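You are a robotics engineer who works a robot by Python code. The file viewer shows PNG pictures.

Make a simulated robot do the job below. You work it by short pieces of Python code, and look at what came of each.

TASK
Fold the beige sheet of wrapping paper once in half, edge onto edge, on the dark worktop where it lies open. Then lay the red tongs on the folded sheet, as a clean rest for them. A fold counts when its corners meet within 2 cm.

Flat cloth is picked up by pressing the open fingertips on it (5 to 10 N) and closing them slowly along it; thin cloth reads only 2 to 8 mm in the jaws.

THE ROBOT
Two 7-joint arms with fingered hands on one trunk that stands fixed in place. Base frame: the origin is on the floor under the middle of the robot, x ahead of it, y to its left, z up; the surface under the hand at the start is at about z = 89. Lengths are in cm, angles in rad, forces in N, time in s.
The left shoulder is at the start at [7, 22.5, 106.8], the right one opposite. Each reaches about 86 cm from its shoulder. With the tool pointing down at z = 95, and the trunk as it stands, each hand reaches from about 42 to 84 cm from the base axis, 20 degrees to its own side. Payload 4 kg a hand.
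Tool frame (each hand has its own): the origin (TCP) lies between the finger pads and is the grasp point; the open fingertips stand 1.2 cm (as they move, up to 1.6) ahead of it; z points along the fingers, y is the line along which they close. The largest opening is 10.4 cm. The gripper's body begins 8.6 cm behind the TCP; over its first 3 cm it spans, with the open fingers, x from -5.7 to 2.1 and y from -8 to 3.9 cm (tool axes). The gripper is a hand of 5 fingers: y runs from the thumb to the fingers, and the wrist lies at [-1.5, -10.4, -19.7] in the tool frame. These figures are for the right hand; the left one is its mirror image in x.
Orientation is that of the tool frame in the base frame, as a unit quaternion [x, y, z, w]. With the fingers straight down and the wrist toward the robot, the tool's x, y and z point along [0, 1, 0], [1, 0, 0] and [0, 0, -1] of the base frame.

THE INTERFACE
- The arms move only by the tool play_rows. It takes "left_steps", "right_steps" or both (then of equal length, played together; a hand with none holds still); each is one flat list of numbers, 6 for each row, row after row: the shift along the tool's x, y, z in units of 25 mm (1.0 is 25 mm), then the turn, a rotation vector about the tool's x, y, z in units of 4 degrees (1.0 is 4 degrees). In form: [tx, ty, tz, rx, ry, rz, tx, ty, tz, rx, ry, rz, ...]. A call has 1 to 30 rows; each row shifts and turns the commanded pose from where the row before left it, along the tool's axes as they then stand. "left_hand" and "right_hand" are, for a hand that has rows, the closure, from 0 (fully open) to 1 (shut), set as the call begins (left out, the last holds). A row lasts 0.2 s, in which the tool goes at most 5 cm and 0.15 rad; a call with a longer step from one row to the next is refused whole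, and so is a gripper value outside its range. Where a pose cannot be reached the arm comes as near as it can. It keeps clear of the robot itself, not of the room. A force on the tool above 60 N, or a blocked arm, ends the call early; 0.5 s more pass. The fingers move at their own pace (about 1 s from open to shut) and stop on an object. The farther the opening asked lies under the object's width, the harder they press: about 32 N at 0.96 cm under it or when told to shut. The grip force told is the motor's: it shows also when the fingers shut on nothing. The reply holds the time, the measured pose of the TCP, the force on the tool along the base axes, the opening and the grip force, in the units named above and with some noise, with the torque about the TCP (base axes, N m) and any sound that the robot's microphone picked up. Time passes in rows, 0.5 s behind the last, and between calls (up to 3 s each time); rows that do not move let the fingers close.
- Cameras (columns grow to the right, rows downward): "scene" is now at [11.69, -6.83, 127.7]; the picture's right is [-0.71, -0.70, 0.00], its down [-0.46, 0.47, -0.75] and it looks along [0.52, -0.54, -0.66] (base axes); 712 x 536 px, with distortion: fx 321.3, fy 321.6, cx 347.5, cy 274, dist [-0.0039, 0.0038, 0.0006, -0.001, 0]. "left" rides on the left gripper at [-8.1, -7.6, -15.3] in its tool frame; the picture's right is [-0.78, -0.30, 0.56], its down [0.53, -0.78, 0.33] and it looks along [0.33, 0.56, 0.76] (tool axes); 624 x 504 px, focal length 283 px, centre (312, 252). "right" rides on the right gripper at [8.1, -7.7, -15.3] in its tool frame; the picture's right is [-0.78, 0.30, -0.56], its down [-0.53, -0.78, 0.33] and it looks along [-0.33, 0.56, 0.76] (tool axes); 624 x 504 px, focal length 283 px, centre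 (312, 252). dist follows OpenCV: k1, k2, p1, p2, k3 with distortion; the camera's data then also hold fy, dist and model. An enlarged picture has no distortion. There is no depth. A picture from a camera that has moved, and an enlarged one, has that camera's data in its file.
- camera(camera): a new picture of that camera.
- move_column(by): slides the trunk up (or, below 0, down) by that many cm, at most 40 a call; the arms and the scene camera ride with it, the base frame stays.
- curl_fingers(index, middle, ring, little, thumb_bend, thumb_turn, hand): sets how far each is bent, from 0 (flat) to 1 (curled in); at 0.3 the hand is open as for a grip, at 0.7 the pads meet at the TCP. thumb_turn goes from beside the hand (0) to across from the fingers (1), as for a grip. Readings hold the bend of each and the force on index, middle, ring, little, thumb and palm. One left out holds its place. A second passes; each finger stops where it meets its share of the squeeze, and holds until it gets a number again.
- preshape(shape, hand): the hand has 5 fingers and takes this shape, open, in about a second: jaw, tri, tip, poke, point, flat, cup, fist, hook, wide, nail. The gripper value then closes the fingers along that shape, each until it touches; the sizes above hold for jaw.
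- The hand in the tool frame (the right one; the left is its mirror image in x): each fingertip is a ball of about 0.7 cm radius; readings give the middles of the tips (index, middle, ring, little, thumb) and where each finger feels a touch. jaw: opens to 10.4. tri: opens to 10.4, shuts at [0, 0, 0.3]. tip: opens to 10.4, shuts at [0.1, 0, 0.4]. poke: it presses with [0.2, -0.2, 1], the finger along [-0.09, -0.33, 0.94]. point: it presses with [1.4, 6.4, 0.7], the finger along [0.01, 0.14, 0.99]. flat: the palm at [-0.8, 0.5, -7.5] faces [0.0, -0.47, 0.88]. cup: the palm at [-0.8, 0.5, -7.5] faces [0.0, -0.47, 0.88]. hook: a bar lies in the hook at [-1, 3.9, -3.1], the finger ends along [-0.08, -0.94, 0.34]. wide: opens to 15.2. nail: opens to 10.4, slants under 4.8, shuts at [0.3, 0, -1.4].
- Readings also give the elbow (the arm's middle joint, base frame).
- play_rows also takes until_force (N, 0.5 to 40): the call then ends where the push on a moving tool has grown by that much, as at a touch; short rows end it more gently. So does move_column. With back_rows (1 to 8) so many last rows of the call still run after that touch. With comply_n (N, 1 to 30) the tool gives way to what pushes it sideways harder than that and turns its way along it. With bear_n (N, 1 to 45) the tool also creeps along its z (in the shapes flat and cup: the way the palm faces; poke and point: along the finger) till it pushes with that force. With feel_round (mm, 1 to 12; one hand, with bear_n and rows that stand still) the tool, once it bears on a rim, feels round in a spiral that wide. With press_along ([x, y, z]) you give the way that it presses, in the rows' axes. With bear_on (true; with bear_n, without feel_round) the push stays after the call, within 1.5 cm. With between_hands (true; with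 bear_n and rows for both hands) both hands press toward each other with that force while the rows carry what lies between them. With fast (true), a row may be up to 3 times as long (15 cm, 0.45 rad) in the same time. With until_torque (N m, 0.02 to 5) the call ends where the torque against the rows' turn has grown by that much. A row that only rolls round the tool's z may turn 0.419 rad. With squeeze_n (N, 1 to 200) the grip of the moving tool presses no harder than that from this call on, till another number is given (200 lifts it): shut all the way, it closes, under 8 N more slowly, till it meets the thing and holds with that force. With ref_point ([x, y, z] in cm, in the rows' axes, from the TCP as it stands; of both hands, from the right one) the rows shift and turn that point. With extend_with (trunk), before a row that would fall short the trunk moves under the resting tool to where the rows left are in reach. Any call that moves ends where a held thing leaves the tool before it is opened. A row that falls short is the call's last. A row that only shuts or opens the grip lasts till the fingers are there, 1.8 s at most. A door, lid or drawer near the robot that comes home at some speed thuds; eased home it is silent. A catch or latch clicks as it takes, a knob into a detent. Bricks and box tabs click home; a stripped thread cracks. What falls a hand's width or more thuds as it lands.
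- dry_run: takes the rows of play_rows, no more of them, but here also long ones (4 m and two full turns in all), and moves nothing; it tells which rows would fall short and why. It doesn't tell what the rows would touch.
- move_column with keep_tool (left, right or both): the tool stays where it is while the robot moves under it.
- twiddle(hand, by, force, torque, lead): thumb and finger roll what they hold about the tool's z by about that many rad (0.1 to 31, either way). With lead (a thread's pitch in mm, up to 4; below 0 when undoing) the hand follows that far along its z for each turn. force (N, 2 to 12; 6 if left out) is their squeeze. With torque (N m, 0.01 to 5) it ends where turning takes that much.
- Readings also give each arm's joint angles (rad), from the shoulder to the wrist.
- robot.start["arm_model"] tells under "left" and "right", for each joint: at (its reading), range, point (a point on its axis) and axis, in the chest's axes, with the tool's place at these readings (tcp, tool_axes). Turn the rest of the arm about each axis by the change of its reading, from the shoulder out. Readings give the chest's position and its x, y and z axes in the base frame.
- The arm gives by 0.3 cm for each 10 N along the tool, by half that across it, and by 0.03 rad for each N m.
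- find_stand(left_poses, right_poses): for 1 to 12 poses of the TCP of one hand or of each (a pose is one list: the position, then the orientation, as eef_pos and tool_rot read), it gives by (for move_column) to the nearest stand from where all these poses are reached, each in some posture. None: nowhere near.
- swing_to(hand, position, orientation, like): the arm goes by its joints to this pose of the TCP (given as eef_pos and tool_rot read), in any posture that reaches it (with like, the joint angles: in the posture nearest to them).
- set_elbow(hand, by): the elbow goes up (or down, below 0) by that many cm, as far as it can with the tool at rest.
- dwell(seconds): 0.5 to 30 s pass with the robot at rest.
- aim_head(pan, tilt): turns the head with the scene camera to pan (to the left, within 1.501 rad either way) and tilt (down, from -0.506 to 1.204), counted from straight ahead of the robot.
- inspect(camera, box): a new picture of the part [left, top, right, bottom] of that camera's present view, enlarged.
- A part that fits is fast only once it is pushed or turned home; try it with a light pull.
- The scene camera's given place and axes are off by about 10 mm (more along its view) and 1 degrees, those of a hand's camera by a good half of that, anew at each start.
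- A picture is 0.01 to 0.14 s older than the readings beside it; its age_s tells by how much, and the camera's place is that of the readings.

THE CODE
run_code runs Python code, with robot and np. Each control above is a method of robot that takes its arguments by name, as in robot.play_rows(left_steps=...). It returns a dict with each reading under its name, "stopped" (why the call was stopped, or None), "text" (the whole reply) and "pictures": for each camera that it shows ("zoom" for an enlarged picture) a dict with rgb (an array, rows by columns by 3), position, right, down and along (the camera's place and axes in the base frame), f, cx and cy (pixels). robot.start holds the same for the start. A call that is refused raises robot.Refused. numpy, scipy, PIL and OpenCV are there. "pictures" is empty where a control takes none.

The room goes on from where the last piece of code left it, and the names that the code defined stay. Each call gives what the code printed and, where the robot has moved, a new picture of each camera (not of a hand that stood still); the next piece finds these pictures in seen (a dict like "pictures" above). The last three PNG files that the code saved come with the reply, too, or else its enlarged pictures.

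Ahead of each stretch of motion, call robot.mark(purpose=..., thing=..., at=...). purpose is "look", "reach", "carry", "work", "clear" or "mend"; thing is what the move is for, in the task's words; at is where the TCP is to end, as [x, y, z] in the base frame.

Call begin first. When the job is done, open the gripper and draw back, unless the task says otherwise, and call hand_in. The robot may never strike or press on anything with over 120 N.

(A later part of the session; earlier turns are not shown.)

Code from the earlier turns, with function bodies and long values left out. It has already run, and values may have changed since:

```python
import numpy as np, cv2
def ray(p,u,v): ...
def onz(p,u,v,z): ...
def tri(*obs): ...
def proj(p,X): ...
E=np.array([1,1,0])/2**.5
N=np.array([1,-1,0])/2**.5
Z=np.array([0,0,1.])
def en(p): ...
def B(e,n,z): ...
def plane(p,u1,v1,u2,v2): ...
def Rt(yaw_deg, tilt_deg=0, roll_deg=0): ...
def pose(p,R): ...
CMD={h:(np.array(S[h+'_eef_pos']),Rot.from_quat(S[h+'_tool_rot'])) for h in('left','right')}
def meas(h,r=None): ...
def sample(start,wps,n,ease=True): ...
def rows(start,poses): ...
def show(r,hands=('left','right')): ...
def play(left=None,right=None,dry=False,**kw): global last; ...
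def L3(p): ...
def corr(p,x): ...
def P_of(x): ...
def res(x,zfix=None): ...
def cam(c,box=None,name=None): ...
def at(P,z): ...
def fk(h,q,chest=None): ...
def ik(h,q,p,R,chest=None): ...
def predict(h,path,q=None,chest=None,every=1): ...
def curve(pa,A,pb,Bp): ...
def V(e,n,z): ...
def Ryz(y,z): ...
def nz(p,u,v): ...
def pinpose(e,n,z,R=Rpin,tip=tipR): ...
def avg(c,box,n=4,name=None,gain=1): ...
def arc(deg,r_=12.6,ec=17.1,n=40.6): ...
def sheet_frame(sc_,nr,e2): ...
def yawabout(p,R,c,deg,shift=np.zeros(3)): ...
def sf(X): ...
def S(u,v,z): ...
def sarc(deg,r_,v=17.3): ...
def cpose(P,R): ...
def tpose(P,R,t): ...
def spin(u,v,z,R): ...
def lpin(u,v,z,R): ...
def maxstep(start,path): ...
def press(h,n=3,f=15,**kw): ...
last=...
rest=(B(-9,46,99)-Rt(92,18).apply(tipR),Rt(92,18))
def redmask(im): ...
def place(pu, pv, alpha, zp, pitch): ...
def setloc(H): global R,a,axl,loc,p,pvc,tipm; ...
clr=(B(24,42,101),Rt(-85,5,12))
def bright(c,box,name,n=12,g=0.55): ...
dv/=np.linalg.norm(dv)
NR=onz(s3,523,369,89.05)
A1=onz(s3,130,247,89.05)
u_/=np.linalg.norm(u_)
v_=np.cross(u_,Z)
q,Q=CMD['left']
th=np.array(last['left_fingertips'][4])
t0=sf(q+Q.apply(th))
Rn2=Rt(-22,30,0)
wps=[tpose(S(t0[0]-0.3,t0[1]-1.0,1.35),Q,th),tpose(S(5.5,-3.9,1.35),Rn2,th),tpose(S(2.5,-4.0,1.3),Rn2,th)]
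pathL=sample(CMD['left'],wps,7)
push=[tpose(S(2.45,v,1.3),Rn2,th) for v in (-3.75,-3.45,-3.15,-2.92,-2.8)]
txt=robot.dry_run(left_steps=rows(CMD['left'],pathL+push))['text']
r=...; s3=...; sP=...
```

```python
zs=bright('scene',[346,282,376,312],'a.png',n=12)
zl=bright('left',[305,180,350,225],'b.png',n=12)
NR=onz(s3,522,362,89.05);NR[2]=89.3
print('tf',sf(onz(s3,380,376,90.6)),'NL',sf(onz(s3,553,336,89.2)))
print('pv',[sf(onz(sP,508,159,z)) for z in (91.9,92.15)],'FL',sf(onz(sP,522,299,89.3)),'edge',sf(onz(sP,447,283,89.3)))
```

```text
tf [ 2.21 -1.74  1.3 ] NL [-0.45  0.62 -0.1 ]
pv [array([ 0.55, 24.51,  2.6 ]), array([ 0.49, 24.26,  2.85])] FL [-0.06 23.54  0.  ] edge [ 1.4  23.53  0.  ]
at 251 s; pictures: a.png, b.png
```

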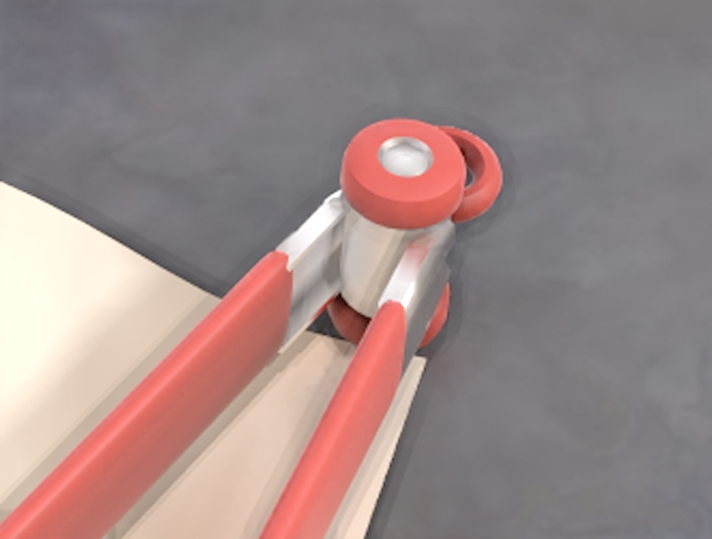

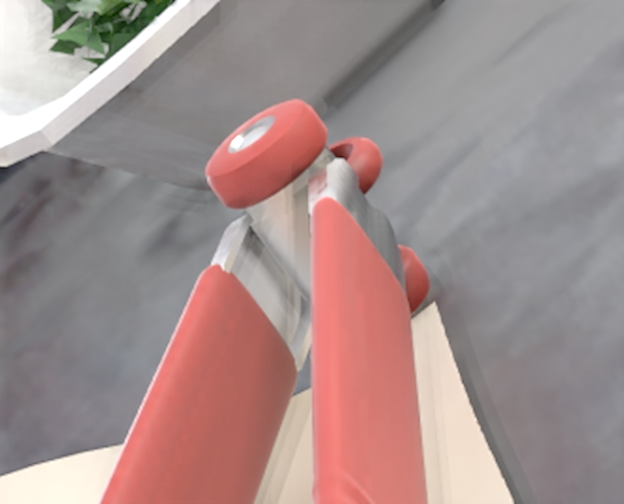

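```python
CMD['left']=meas('left');q,Q=CMD['left']
PVs=np.array([0.5,24.35]);al=np.radians(11.05)
axs=np.sin(al)*u_-np.cos(al)*v_;ya=np.degrees(np.arctan2(axs@E,axs@N))
Rg=Rt(ya+90-360,6,38)
Gp=S(PVs[0],PVs[1],1.7)+9.2*axs+0.25*Rt(ya+90).apply([0,-1,0])
print(ya,sf(Gp),en(Gp))
wps=[(q-0.9*v_+0.6*Z,Q),(q-0.5*v_+1.5*u_+5.5*Z,Rt(-35,25,5)),(Gp+5.5*Z+0.6*u_-1*v_,Rt(ya+90-360+6,7,36)),(Gp+2.5*Z,Rg),(Gp,Rg)]
pathL=sample(CMD['left'],wps,24)
print(maxstep(CMD['left'],pathL))
endp=(Gp+1.0*u_-0.4*v_,Rg)
print(robot.dry_run(left_steps=rows(CMD['left'],pathL+[(Gp+1.4*Z,Rg),(endp[0]+1.4*Z,Rg),endp]))['text']);predict('left',pathL,every=4)
for q_,Q_ in pathL[::3]: print([sf(q_+Q_.apply(t)) for t in ([-0.6,2.95,0.4],[4.3,3.1,-1.2],[0,-2.95,0.3],[-1,3.5,-9],[-8.1,-7.6,-15.3])])
```

```text
150.76711119111627 [ 2.51 15.37  1.7 ] [ 4.82 50.87 91.  ]
(np.float64(1.8557915501688347), np.float64(0.10706921728212261))
every row is in reach
left fingertips at the last pose, as now bent (base frame): [[36.6, -32.4, 90.6], [37.1, -33.7, 91.7], [37.5, -34.6, 93.0], [37.7, -35.1, 94.9], [43.6, -30.9, 90.4]]
0 elbow [ 46.44   6.72 103.49] wrist [ 17.82  18.67 105.1 ] q [ 1.23  0.23 -1.66  2.25  0.2  -0.96  1.17] err 0.000
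4 elbow [ 48.28   7.32 113.48] wrist [ 20.78  21.67 111.79] q [ 1.55  0.25 -1.64  2.19  0.63 -0.74  0.96] err 0.000
8 elbow [ 46.59   8.32 121.71] wrist [ 23.43  26.7  112.19] q [ 1.81  0.19 -1.87  2.    0.92 -0.27  0.58] err 0.000
12 elbow [ 35.61  13.12 131.42] wrist [ 23.86  34.67 112.39] q [ 2.16 -0.16 -2.26  1.67  0.97  0.41  0.53] err 0.000
16 elbow [ 29.76  17.2  129.02] wrist [ 22.37  42.28 112.25] q [ 2.12 -0.39 -2.36  1.3   0.75  0.76  0.55] err 0.000
20 elbow [ 26.88  20.03 123.76] wrist [ 20.79  47.03 109.67] q [ 1.96 -0.53 -2.43  0.98  0.61  0.98  0.46] err 0.000
23 elbow [ 26.84  20.69 121.24] wrist [ 20.75  47.22 106.28] q [ 1.88 -0.55 -2.47  0.94  0.59  0.97  0.42] err 0.000
[array([1.34, 2.2 , 5.04]), array([6.27, 1.83, 6.49]), array([ 2.25, -2.92,  2.19]), array([ 1.22, -2.03, 13.47]), array([ -5.08, -15.21,  13.41])]
[array([1.97, 2.21, 8.96]), array([ 6.82,  2.5 , 10.69]), array([ 3.62, -2.9 ,  6.45]), array([ 1.84, -1.57, 17.6 ]), array([ -2.88, -15.38,  17.97])]
[array([2.54, 2.91, 9.71]), array([ 6.99,  4.23, 11.96]), array([ 5.53, -1.71,  7.5 ]), array([ 2.26, -0.86, 18.34]), array([  0.59, -15.37,  18.43])]
[array([2.51, 5.05, 9.4 ]), array([ 6.16,  7.33, 12.25]), array([6.85, 1.47, 7.51]), array([ 2.15,  0.86, 17.83]), array([  4.3 , -13.58,  17.38])]
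[array([1.98, 8.24, 8.83]), array([ 4.45, 11.19, 12.26]), array([7.35, 6.14, 7.41]), array([ 1.77,  3.44, 16.94]), array([ 7.95, -9.77, 16.19])]
[array([ 1.15, 11.4 ,  8.  ]), array([ 2.38, 14.59, 11.87]), array([ 7.  , 10.89,  7.15]), array([ 1.38,  6.04, 15.75]), array([10.88, -5.02, 15.04])]
[array([ 0.27, 13.6 ,  7.05]), array([ 0.5 , 16.68, 11.18]), array([ 6.14, 14.37,  6.69]), array([ 1.05,  7.86, 14.48]), array([12.71, -0.93, 14.  ])]
[array([-0.4 , 14.57,  3.26]), array([-0.66, 17.45,  7.53]), array([ 5.33, 16.11,  3.09]), array([ 0.97,  8.62, 10.44]), array([13.68,  1.45,  9.87])]
at 251 s; pictures: scene
```

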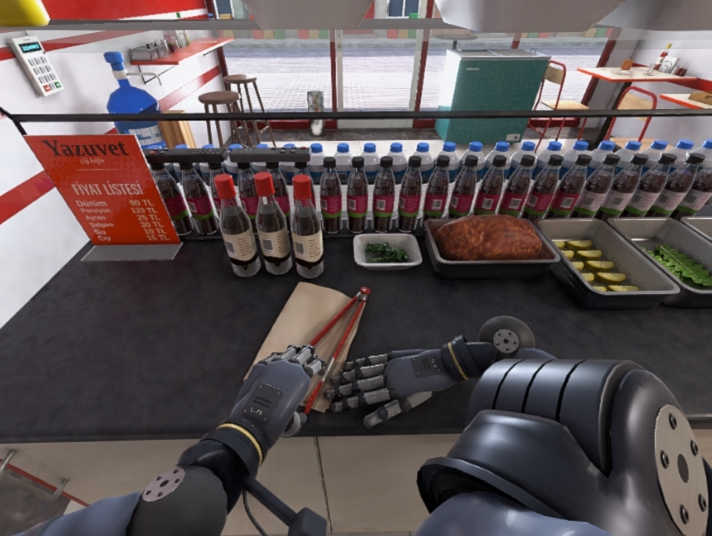

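```python
pathL=sample(CMD['left'],wps,22)
print(maxstep(CMD['left'],pathL))
robot.mark(purpose='mend',thing='red tongs',at=[float(x) for x in Gp])
r=play(left=pathL[:5])
if not r['stopped']: r=play(left=pathL[5:],left_hand=0.57)
show(r,['right'])
st=avg('scene',[200,250,400,430],name='a.png',gain=1.3)
lc=cam('left',name='b.png')
sP=avg('scene',[325,275,375,325],name='c.png',gain=1.5)
```

```text
(np.float64(1.8979121036613265), np.float64(0.11677139897048845))
t 252.0 stopped None
left enz [11.07 36.64 98.19] y [-0.55  0.72  0.42] z [-0.17  0.39 -0.9 ] F [ 0.21 -0.07  0.3 ] M [0.01, 0.02, 0.02] w 5.55 gf 0.2
   ff [0.1, 0.1, 0.0, 0.1, 0.0, 0.0] tips [[-0.62, 3.52, 0.4], [1.03, 3.53, 0.35], [2.68, 3.53, 0.02], [4.3, 3.69, -1.15], [-0.03, -3.59, 0.33]] elbow [ 48.5    7.25 114.08] q [1.564, 0.264, -1.662, 2.178, 0.651, -0.684, 0.925]
t 256.3 stopped None
left enz [ 5.03 50.89 91.01] y [-0.87 -0.49  0.1 ] z [-0.37  0.5  -0.78] F [-0.92  0.35  0.8 ] M [0.02, -0.02, -0.01] w 4.42 gf 0.0
   ff [0.2, 0.1, 0.0, 0.1, 0.0, 0.0] tips [[-0.6, 2.94, 0.43], [1.08, 2.88, 0.49], [2.75, 3.08, 0.0], [4.24, 3.26, -1.18], [0.0, -2.94, 0.29]] elbow [ 33.31  19.18 106.91] q [1.325, -0.316, -1.491, 0.951, 2.175, -1.079, -2.049]
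t 256.3 stopped None
right enz [-2.67 37.47 84.21] y [ 0.93 -0.08  0.35] z [ 0.35 -0.03 -0.94] F [0.28 0.14 7.1 ] M [0.39, -0.45, -0.03] w 0.0 gf 0.1
   ff [0.0, 0.2, 0.0, 0.0, 0.0, 0.0] tips [[1.2, 9.77, -2.49], [-0.97, 10.61, -1.9], [-3.17, 9.56, -2.39], [-5.42, 7.57, -3.55], [4.05, 5.72, -4.72]] elbow [-34.18  14.2   91.56] q [-0.794, 0.319, 0.801, 2.426, 1.639, -1.349, -1.065]
at 256 s; pictures: scene, left, a.png, b.png, c.png
```

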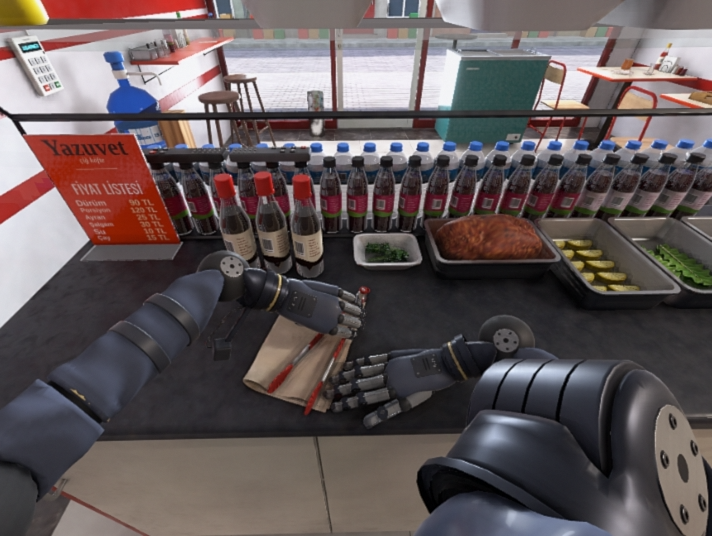

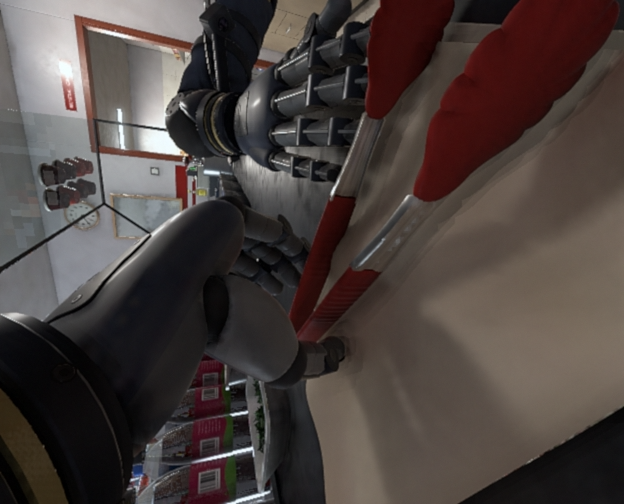

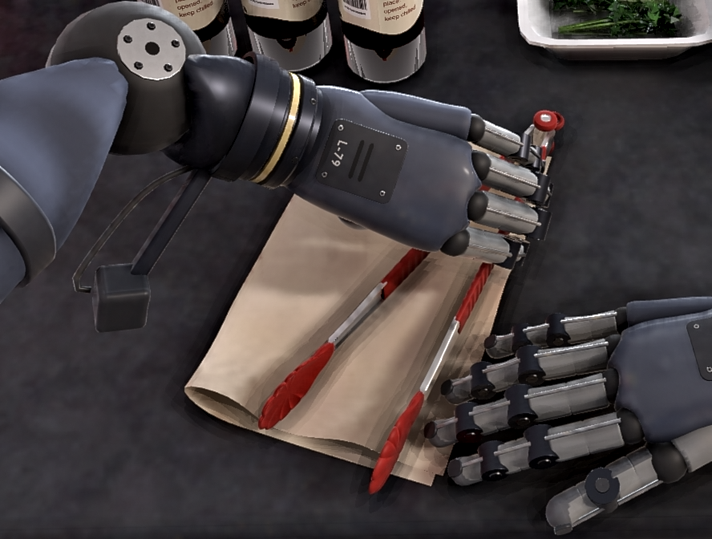

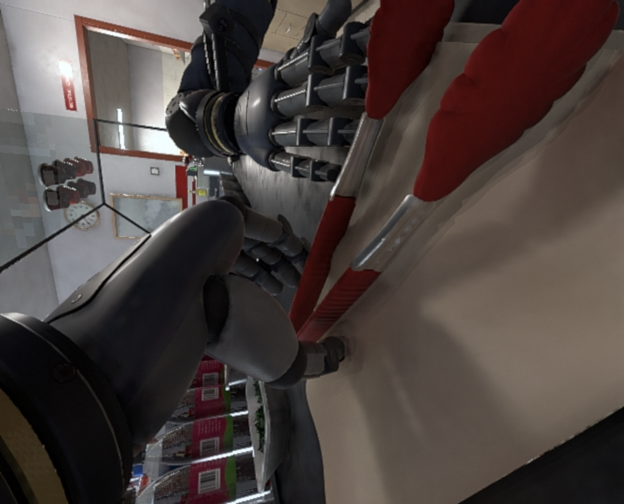

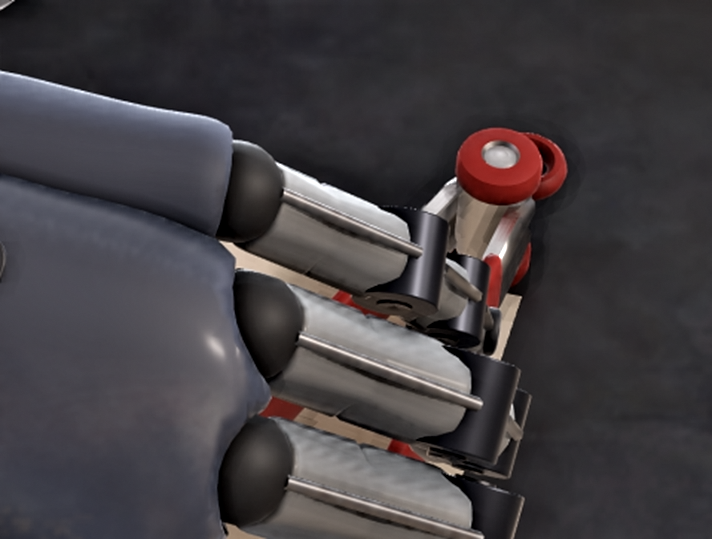

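```python
CMD['left']=meas('left');q,Q=CMD['left']
robot.mark(purpose='mend',thing='red tongs',at=[float(x) for x in q+0.8*u_-0.6*v_])
r=play(left=[(q,Q)],left_hand=0.82,squeeze_n=3.5)
print(last['left_touch'])
if not r['stopped'] and last['left_finger forces'][4]>1.2:
    HM=S(5.2,1.4,0)
    up=(q+1.4*Z,Q);tg=yawabout(q+1.4*Z,Q,HM,3.0,-0.65*v_)
    r=play(left=sample(CMD['left'],[up,tg],6));print(last['left_touch'])
st=avg('scene',[200,250,400,430],name='a.png',gain=1.3)
s3=avg('scene',[255,365,350,435],name='b.png',gain=1.5)
sP=avg('scene',[325,275,375,325],name='c.png',gain=1.5)
lc=cam('left')
```

```text
t 257.2 stopped None
left enz [ 5.06 50.81 90.94] y [-0.87 -0.49  0.1 ] z [-0.37  0.5  -0.78] F [0.   0.57 1.7 ] M [0.01, 0.03, 0.01] w 2.66 gf 3.7
   ff [2.4, 1.4, 0.0, 0.0, 3.3, 0.0] tips [[-0.64, 2.16, 0.52], [1.14, 2.04, 0.41], [2.76, 1.39, 0.0], [4.27, 1.7, -1.17], [0.1, -2.26, 0.27]] elbow [ 33.31  19.18 106.91] q [1.325, -0.318, -1.489, 0.948, 2.175, -1.08, -2.049]
[[-0.59, 1.61, 0.27], [1.09, 1.5, 0.4], None, None, [0.03, -1.68, 0.44]]
t 258.7 stopped None
left enz [ 5.64 50.59 92.32] y [-0.89 -0.44  0.1 ] z [-0.35  0.52 -0.78] F [ 0.21 -0.35 -1.7 ] M [-0.02, 0.03, 0.01] w 2.6 gf 3.3
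   ff [2.2, 1.0, 0.0, 0.1, 3.2, 0.1] tips [[-0.58, 1.99, 0.5], [1.14, 2.02, 0.4], [2.76, 1.39, 0.0], [4.27, 1.7, -1.17], [0.01, -2.31, 0.32]] elbow [ 35.12  18.15 107.51] q [1.347, -0.264, -1.482, 1.047, 2.149, -1.025, -1.953]
[[-0.62, 1.5, 0.33], [1.07, 1.39, 0.3], None, None, [-0.01, -1.69, 0.37]]
at 259 s; pictures: scene, left, a.png, b.png, c.png
```

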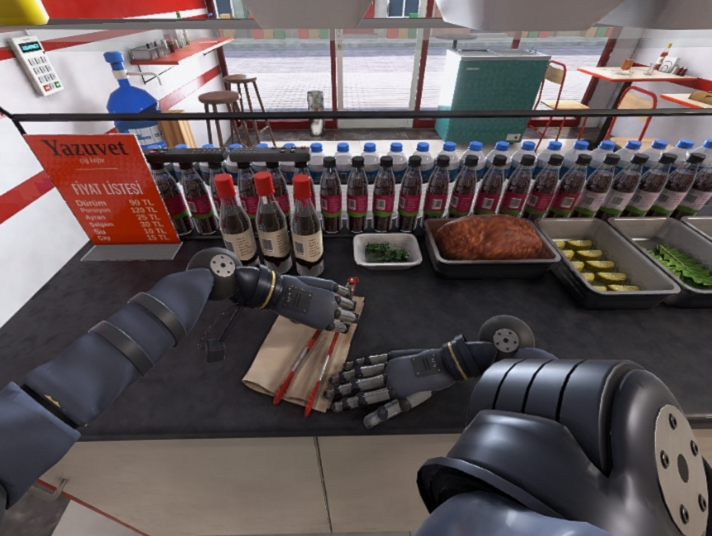

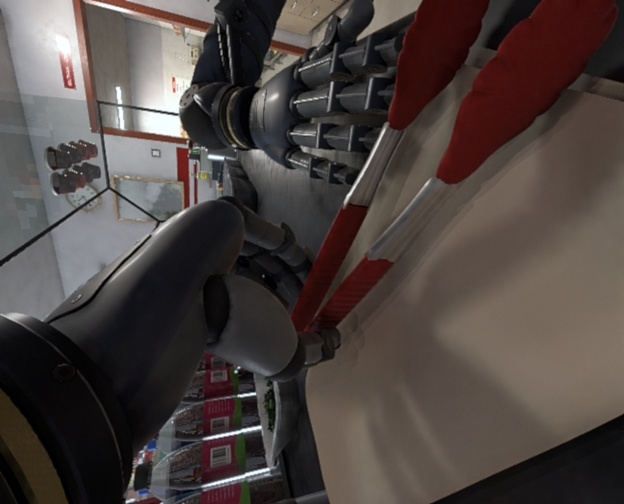

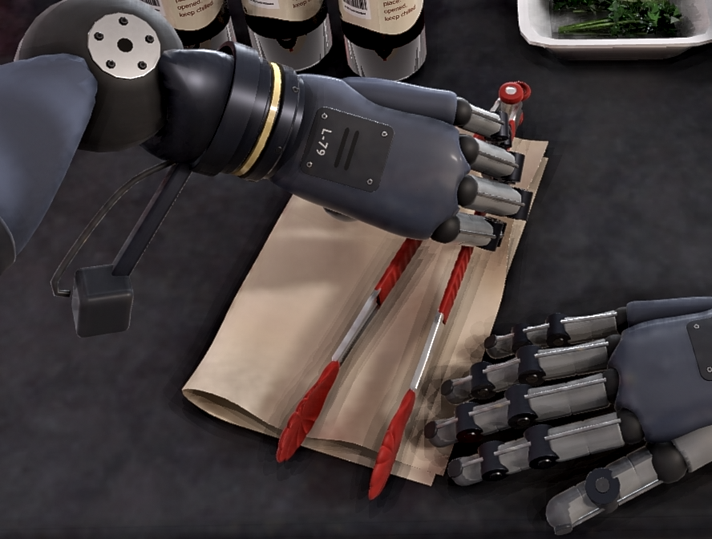

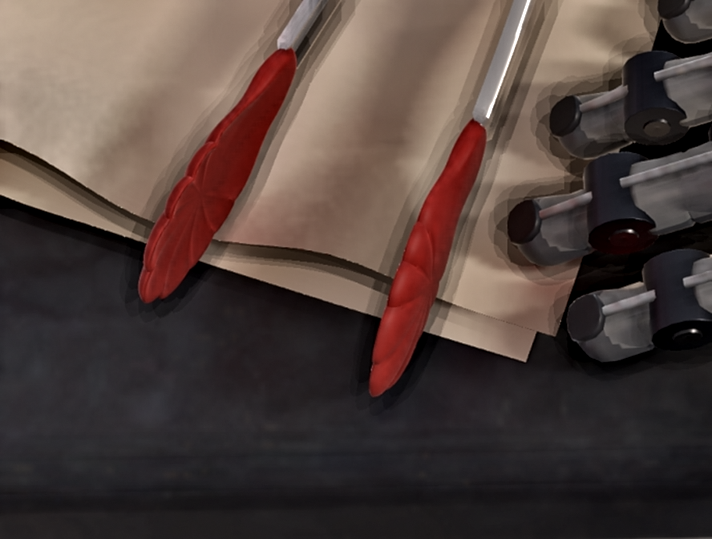

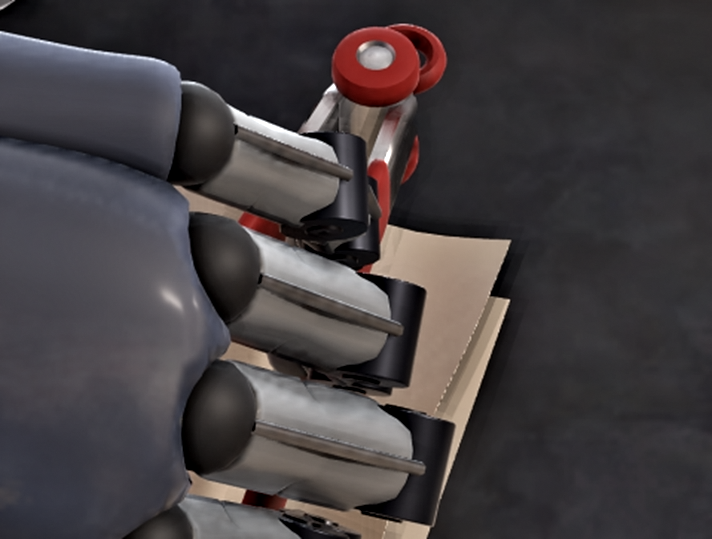

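```python
NR=onz(s3,526,362,89.05);FRp=onz(sP,510,298,89.05);v_=FRp-NR;print(np.linalg.norm(v_));v_/=np.linalg.norm(v_);u_=np.cross(Z,v_);NR[2]=89.3
print('yaw',np.degrees(np.arctan2(v_@E,v_@N)),'near edge',sf(onz(s3,10,199,89.05)))
tf=onz(s3,378,396,90.4);tn=onz(s3,147,302,90.4);print('tf',sf(tf),'tn',sf(tn),'NL',sf(onz(s3,556,335,89.2)))
for z in (93.8,94.3,94.8):
    X=onz(sP,375,54,z);print(z,sf(X),np.linalg.norm(X-tf),np.linalg.norm(X-tn))
p,R=meas('left');print('tcp',sf(p))
```

```text
23.659719756715422
yaw -17.47841793704627 near edge [11.71  0.21 -0.25]
tf [ 2.24 -2.03  1.1 ] tn [ 7.38 -1.58  1.1 ] NL [-0.43  0.63 -0.1 ]
93.8 [ 2.91 24.52  4.5 ] 26.769119563896492 26.69586541601354
94.3 [ 2.76 23.99  5.  ] 26.314128616929708 26.277988503794454
94.8 [ 2.61 23.47  5.5 ] 25.872351662426293 25.874577143114816
tcp [ 3.13 14.88  3.02]
at 259 s; pictures: none, as the robot has not moved
```

```python
q,Q=CMD['left'];HM=S(4.8,0.7,0)
w1=yawabout(q-0.15*Z,Q,HM,-1.9);w2=yawabout(q-1.25*Z,Q,HM,-1.9)
r=play(left=sample(CMD['left'],[w1,w2],6));print(last['left_touch'])
st=avg('scene',[200,250,400,430],name='a.png',gain=1.3)
s3=avg('scene',[255,365,350,435],name='b.png',gain=1.5)
sP=avg('scene',[325,275,375,325],name='c.png',gain=1.5)
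```

```text
t 260.2 stopped None
left enz [ 5.23 50.46 90.91] y [-0.88 -0.47  0.1 ] z [-0.36  0.51 -0.78] F [0.07 1.2  0.8 ] M [0.01, 0.01, 0.02] w 2.6 gf 3.3
   ff [2.2, 1.2, 0.0, 0.1, 3.3, 0.0] tips [[-0.58, 1.99, 0.5], [1.14, 2.02, 0.4], [2.76, 1.39, 0.0], [4.27, 1.7, -1.17], [0.01, -2.31, 0.32]] elbow [ 33.89  18.21 106.63] q [1.318, -0.288, -1.48, 1.005, 2.143, -1.054, -2.002]
[[-0.58, 1.53, 0.29], [1.09, 1.45, 0.49], None, None, [0.0, -1.65, 0.39]]
at 261 s; pictures: scene, left, a.png, b.png, c.png
```

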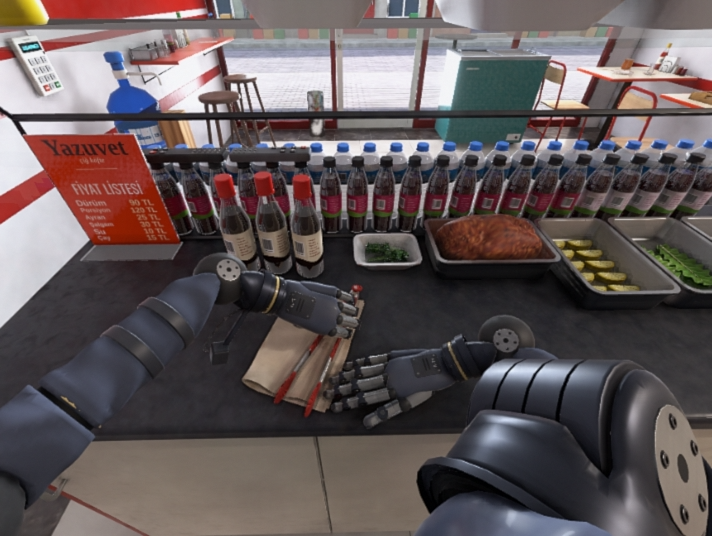

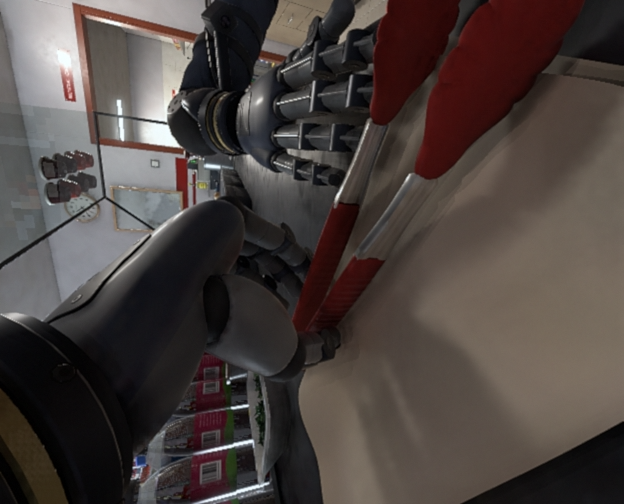

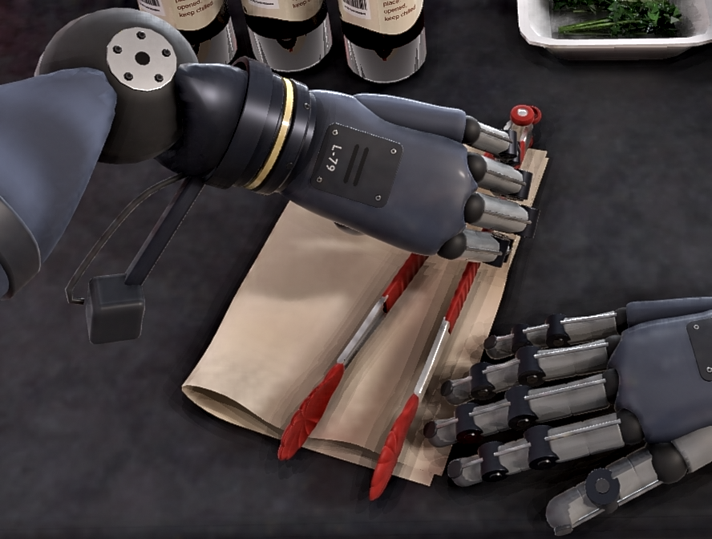

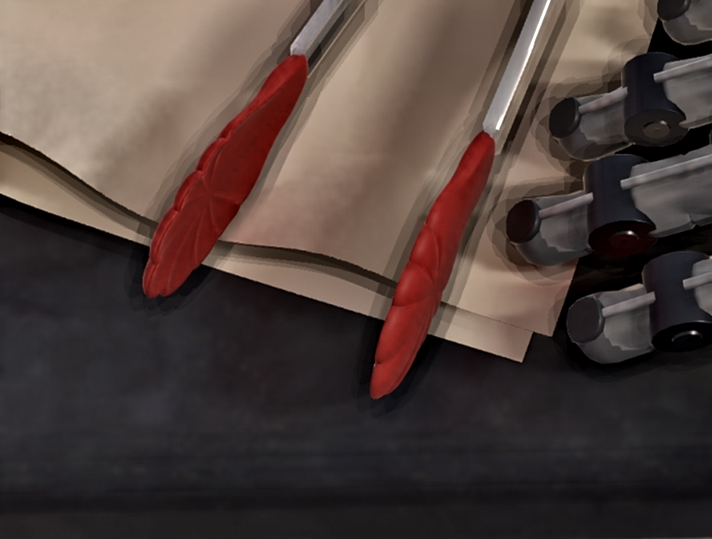

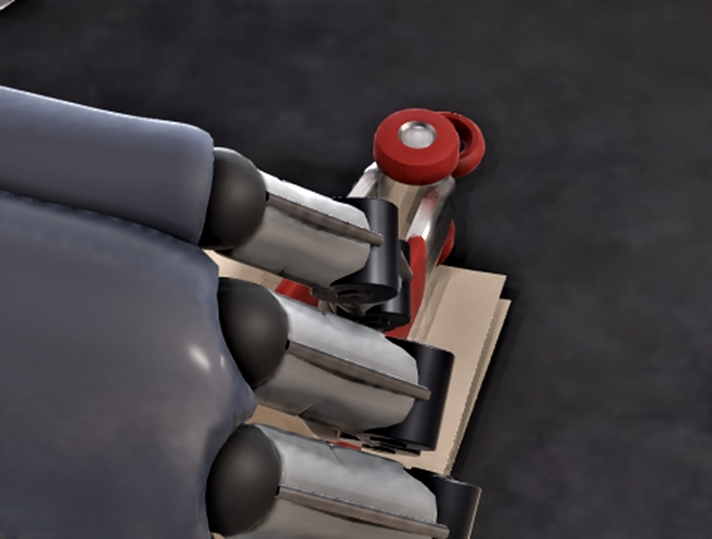

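```python
print(meas('left')[0], meas('right')[0])
avg('scene',[325,275,375,325],name='h1.png')
avg('scene',[200,250,400,430],name='h2.png')
cam('left',name='h3.png')
```

```text
[ 39.38 -31.98  90.91] [ 24.58 -28.47  84.19]
at 261 s; pictures: h1.png, h2.png, h3.png
```

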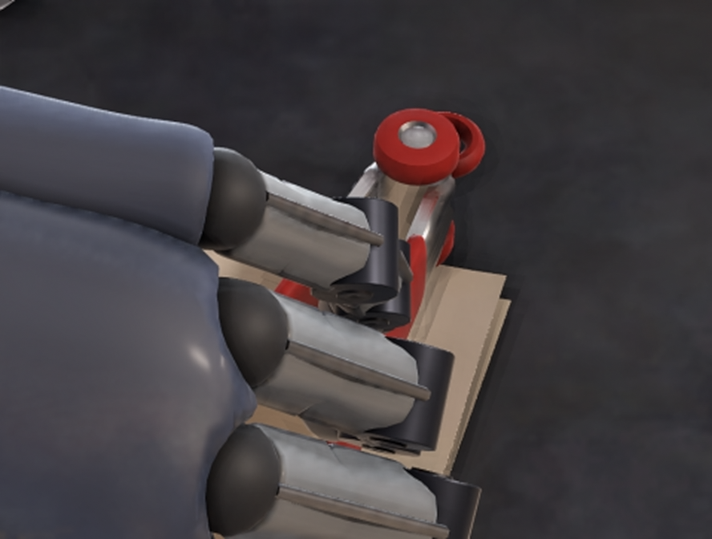

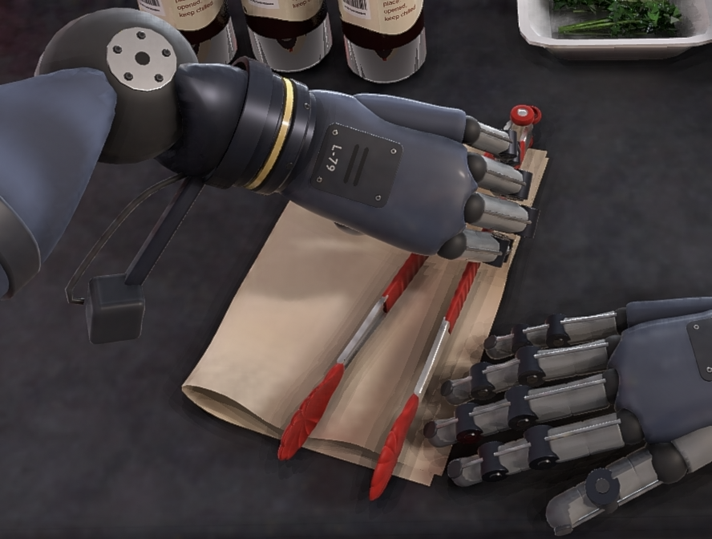

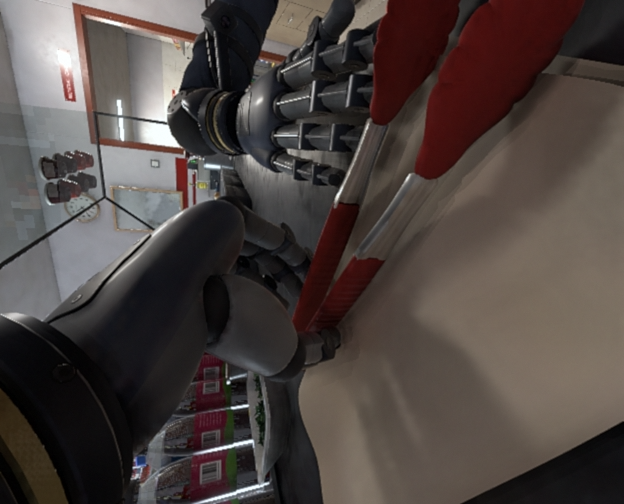

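```python
robot.mark(purpose='clear',thing='red tongs',at=[float(x) for x in clr[0]])
CMD['left']=meas('left')
p0,R0=CMD['left']
r=play(left=[(p0,R0)]*3,left_hand=0.5,squeeze_n=12); show(r)
avg('scene',[200,250,400,430],name='h2.png')
cam('left',name='h3.png')
print(clr)
```

```text
t 261.9 stopped None
left enz [ 5.27 50.44 90.96] y [-0.88 -0.47  0.1 ] z [-0.36  0.51 -0.78] F [0.35 0.49 0.3 ] M [-0.01, 0.0, -0.03] w 5.17 gf 0.1
   ff [0.0, 0.0, 0.0, 0.0, 0.0, 0.0] tips [[-0.6, 3.31, 0.41], [1.1, 3.27, 0.43], [2.64, 3.28, -0.06], [4.17, 3.62, -1.27], [-0.03, -3.49, 0.32]] elbow [ 34.27  18.75 106.61] q [1.319, -0.286, -1.48, 1.007, 2.143, -1.052, -2.002]
t 261.9 stopped None
left enz [ 5.27 50.44 90.96] y [-0.88 -0.47  0.1 ] z [-0.36  0.51 -0.78] F [0.35 0.49 0.3 ] M [-0.01, 0.0, -0.03] w 5.17 gf 0.1
   ff [0.0, 0.0, 0.0, 0.0, 0.0, 0.0] tips [[-0.6, 3.31, 0.41], [1.1, 3.27, 0.43], [2.64, 3.28, -0.06], [4.17, 3.62, -1.27], [-0.03, -3.49, 0.32]] elbow [ 34.27  18.75 106.61] q [1.319, -0.286, -1.48, 1.007, 2.143, -1.052, -2.002]
right enz [-2.71 37.48 84.22] y [ 0.93 -0.09  0.35] z [ 0.35 -0.03 -0.94] F [ 0.42 -0.57  7.1 ] M [0.41, -0.47, -0.02] w 0.0 gf 0.2
   ff [0.0, 0.2, 0.0, 0.0, 0.0, 0.0] tips [[1.2, 9.77, -2.49], [-1.08, 10.49, -1.98], [-3.17, 9.56, -2.39], [-5.42, 7.57, -3.55], [4.05, 5.72, -4.72]] elbow [-34.18  14.2   91.56] q [-0.794, 0.319, 0.799, 2.426, 1.639, -1.351, -1.065]
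(array([ 46.67, -12.73, 101.  ]), Rotation.from_matrix(array([[ 0.76, -0.64,  0.1 ],
                            [-0.61, -0.76, -0.2 ],
                            [ 0.21,  0.09, -0.97]])))
at 262 s; pictures: scene, left, h2.png, h3.png
```

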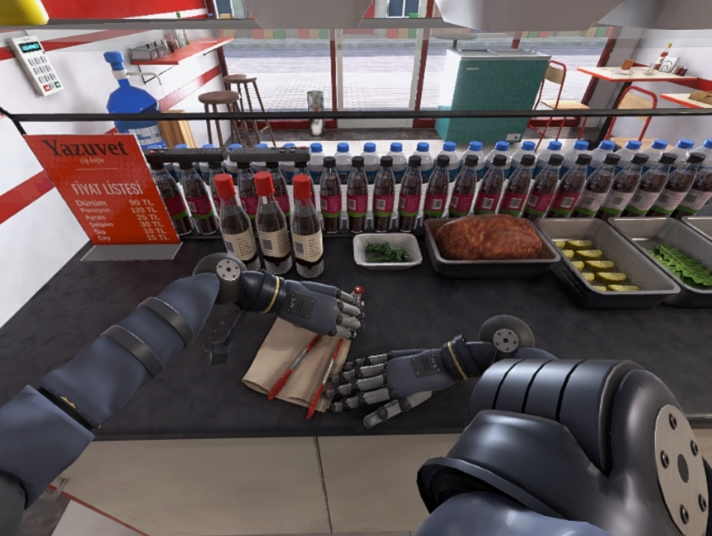

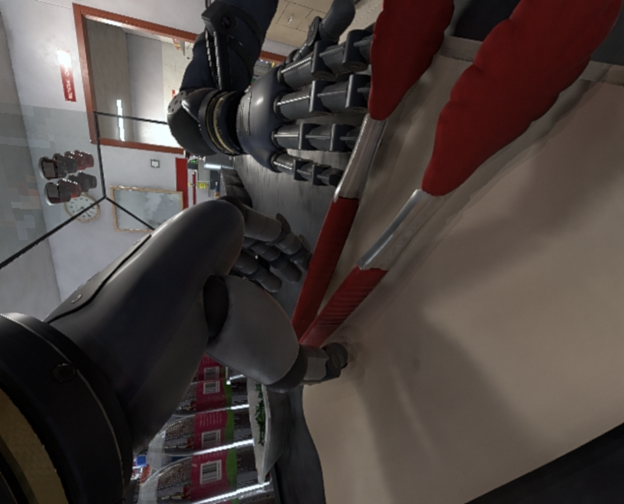

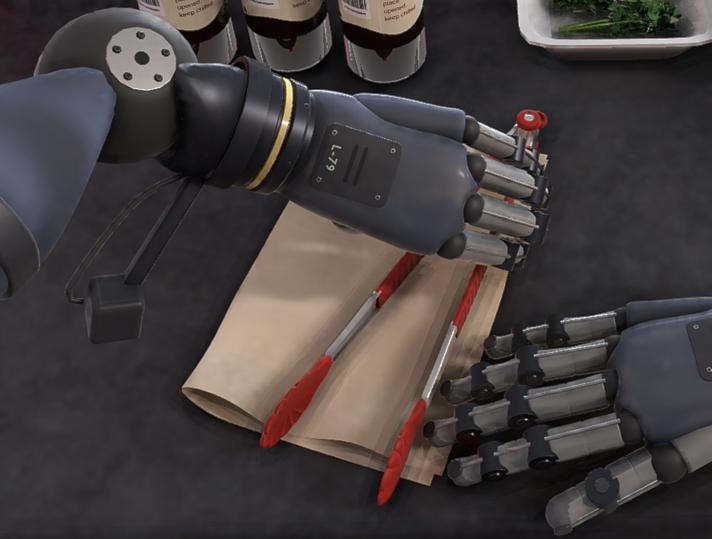

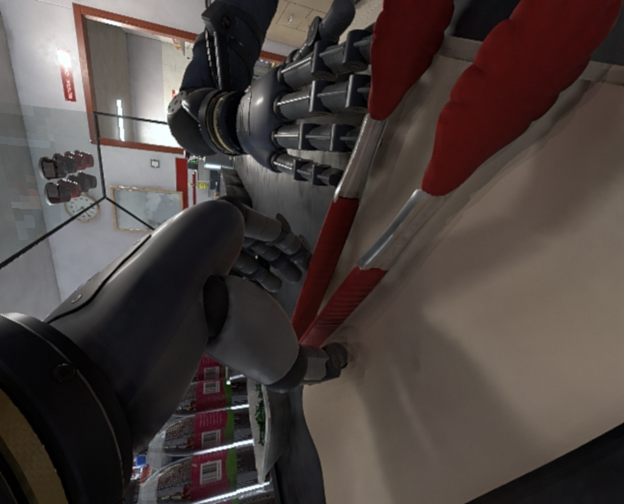

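```python
p0,R0=CMD['left']
up=(p0+np.array([0,0,5.0]),R0)
path=sample(CMD['left'],[up],3)+sample(up,[clr],8)
print(maxstep(CMD['left'],path))
r=play(left=path); show(r)
avg('scene',[325,275,375,325],name='h1.png')
avg('scene',[200,250,400,430],name='h2.png')
avg('scene',[255,365,350,435],name='h3.png')
```

```text
(np.float64(3.4583480300867446), np.float64(0.11353744033880594))
t 264.6 stopped None
left enz [ 24.15  42.13 101.29] y [-0.99  0.08  0.09] z [-0.07  0.22 -0.97] F [-0.07  0.35  0.1 ] M [0.02, -0.01, 0.02] w 5.17 gf 0.1
   ff [0.0, 0.0, 0.0, 0.0, 0.1, 0.0] tips [[-0.6, 3.31, 0.41], [1.1, 3.27, 0.43], [2.64, 3.28, -0.06], [4.17, 3.62, -1.27], [-0.03, -3.49, 0.32]] elbow [ 46.84   9.42 117.92] q [1.66, 0.18, -1.541, 1.375, 2.244, -1.14, -1.255]
t 264.6 stopped None
left enz [ 24.15  42.13 101.29] y [-0.99  0.08  0.09] z [-0.07  0.22 -0.97] F [-0.07  0.35  0.1 ] M [0.02, -0.01, 0.02] w 5.17 gf 0.1
   ff [0.0, 0.0, 0.0, 0.0, 0.1, 0.0] tips [[-0.6, 3.31, 0.41], [1.1, 3.27, 0.43], [2.64, 3.28, -0.06], [4.17, 3.62, -1.27], [-0.03, -3.49, 0.32]] elbow [ 46.84   9.42 117.92] q [1.66, 0.18, -1.541, 1.375, 2.244, -1.14, -1.255]
right enz [-2.71 37.53 84.24] y [ 0.93 -0.08  0.35] z [ 0.35 -0.03 -0.94] F [-0.07 -0.49  8.  ] M [0.45, -0.43, -0.02] w 0.0 gf 0.1
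   ff [0.1, 0.2, 0.0, 0.1, 0.1, 0.0] tips [[1.2, 9.77, -2.49], [-1.03, 10.62, -1.92], [-3.17, 9.56, -2.39], [-5.42, 7.57, -3.55], [4.05, 5.72, -4.72]] elbow [-33.83  14.16  92.2 ] q [-0.792, 0.312, 0.791, 2.417, 1.632, -1.347, -1.079]
at 265 s; pictures: scene, left, h1.png, h2.png, h3.png
```

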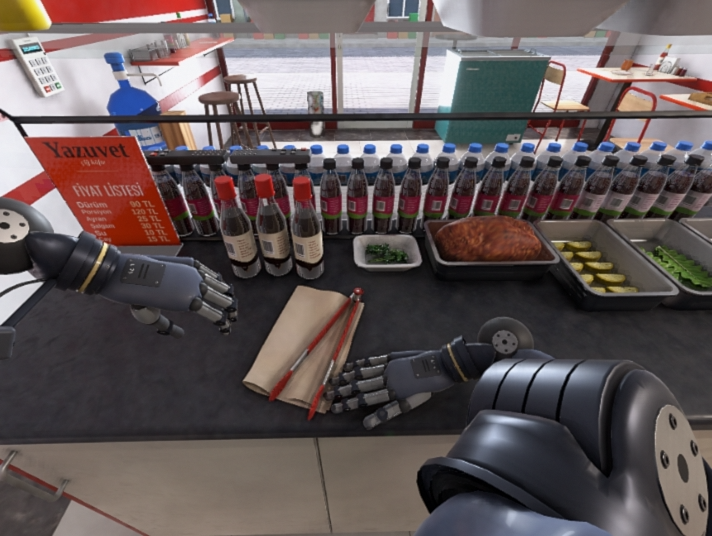

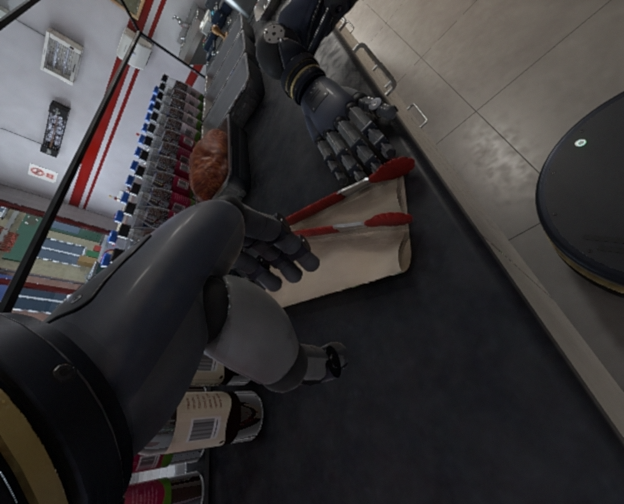

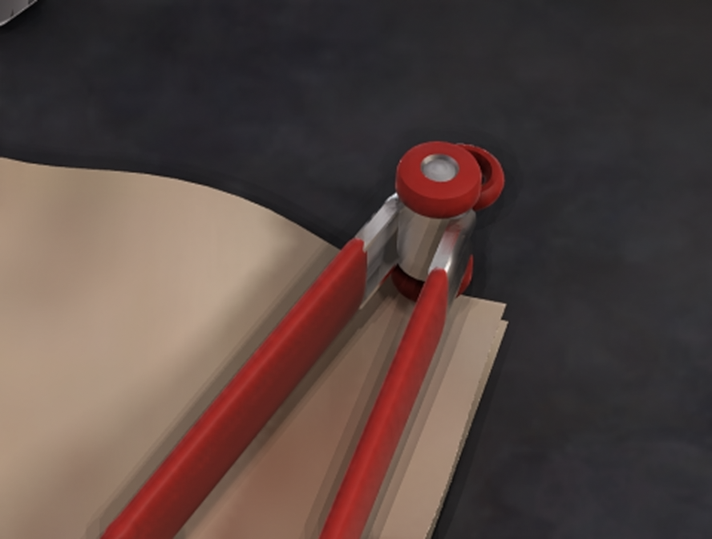

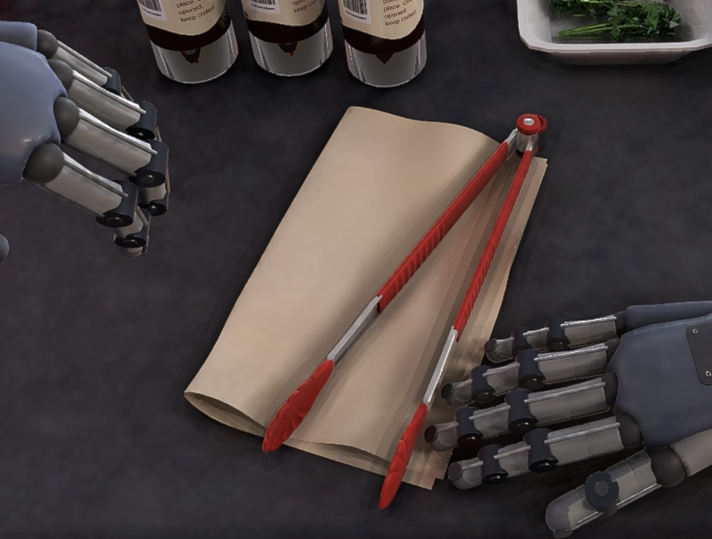

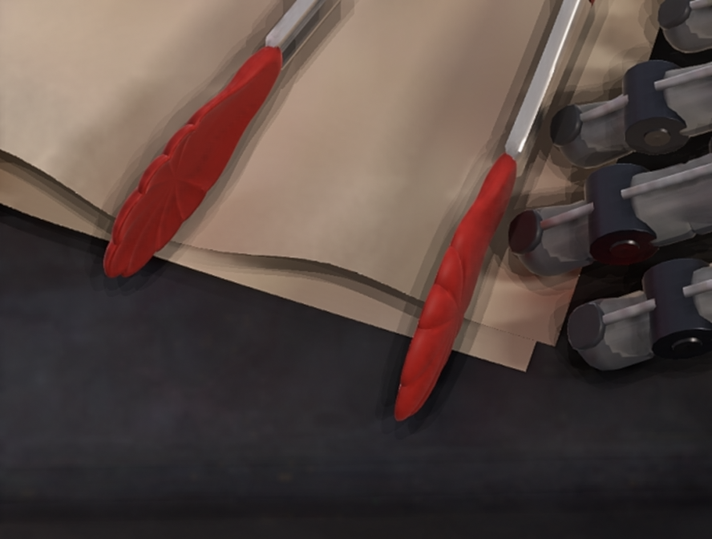

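```python
robot.mark(purpose='clear',thing='beige sheet of wrapping paper',at=[float(x) for x in rest[0]])
CMD['right']=meas('right')
p0,R0=CMD['right']
a=(p0+B(-0.15,0,1.6)-B(0,0,0),R0)
b=(p0+B(-1.2,0.3,4.5)-B(0,0,0),R0)
path=sample(CMD['right'],[a],2)+sample(a,[b],2)+sample(b,[rest],5)
print(maxstep(CMD['right'],path), en(rest[0]))
r=play(right=path); show(r)
avg('scene',[325,275,375,325],name='h1.png')
avg('scene',[200,250,400,430],name='h2.png')
avg('scene',[255,365,350,435],name='h3.png')
```

```text
(np.float64(4.495071520217016), np.float64(0.0174103214060587)) [-18.5   45.23  93.82]
t 267.0 stopped None
right enz [-18.5   45.34  93.64] y [ 0.96 -0.04  0.29] z [ 0.29 -0.02 -0.96] F [ 0.   0.  -0.5] M [-0.03, -0.01, 0.0] w 0.0 gf 0.0
   ff [0.1, 0.0, 0.1, 0.0, 0.1, 0.1] tips [[1.3, 9.54, -2.49], [-1.12, 10.63, -1.93], [-3.17, 9.56, -2.39], [-5.42, 7.57, -3.55], [4.05, 5.72, -4.72]] elbow [-38.91  19.33  97.34] q [-0.878, 0.543, 1.379, 2.084, 2.054, -1.686, -1.107]
t 267.0 stopped None
left enz [ 24.18  42.16 101.25] y [-0.99  0.08  0.09] z [-0.07  0.22 -0.97] F [ 0.28 -0.99  1.  ] M [-0.01, -0.02, -0.01] w 5.17 gf 0.0
   ff [0.0, 0.0, 0.0, 0.0, 0.1, 0.0] tips [[-0.6, 3.31, 0.41], [1.1, 3.27, 0.43], [2.64, 3.28, -0.06], [4.17, 3.62, -1.27], [-0.03, -3.49, 0.32]] elbow [ 46.84   9.42 117.92] q [1.66, 0.18, -1.541, 1.375, 2.244, -1.141, -1.257]
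right enz [-18.5   45.34  93.64] y [ 0.96 -0.04  0.29] z [ 0.29 -0.02 -0.96] F [ 0.   0.  -0.5] M [-0.03, -0.01, 0.0] w 0.0 gf 0.0
   ff [0.1, 0.0, 0.1, 0.0, 0.1, 0.1] tips [[1.3, 9.54, -2.49], [-1.12, 10.63, -1.93], [-3.17, 9.56, -2.39], [-5.42, 7.57, -3.55], [4.05, 5.72, -4.72]] elbow [-38.91  19.33  97.34] q [-0.878, 0.543, 1.379, 2.084, 2.054, -1.686, -1.107]
at 267 s; pictures: scene, right, h1.png, h2.png, h3.png
```

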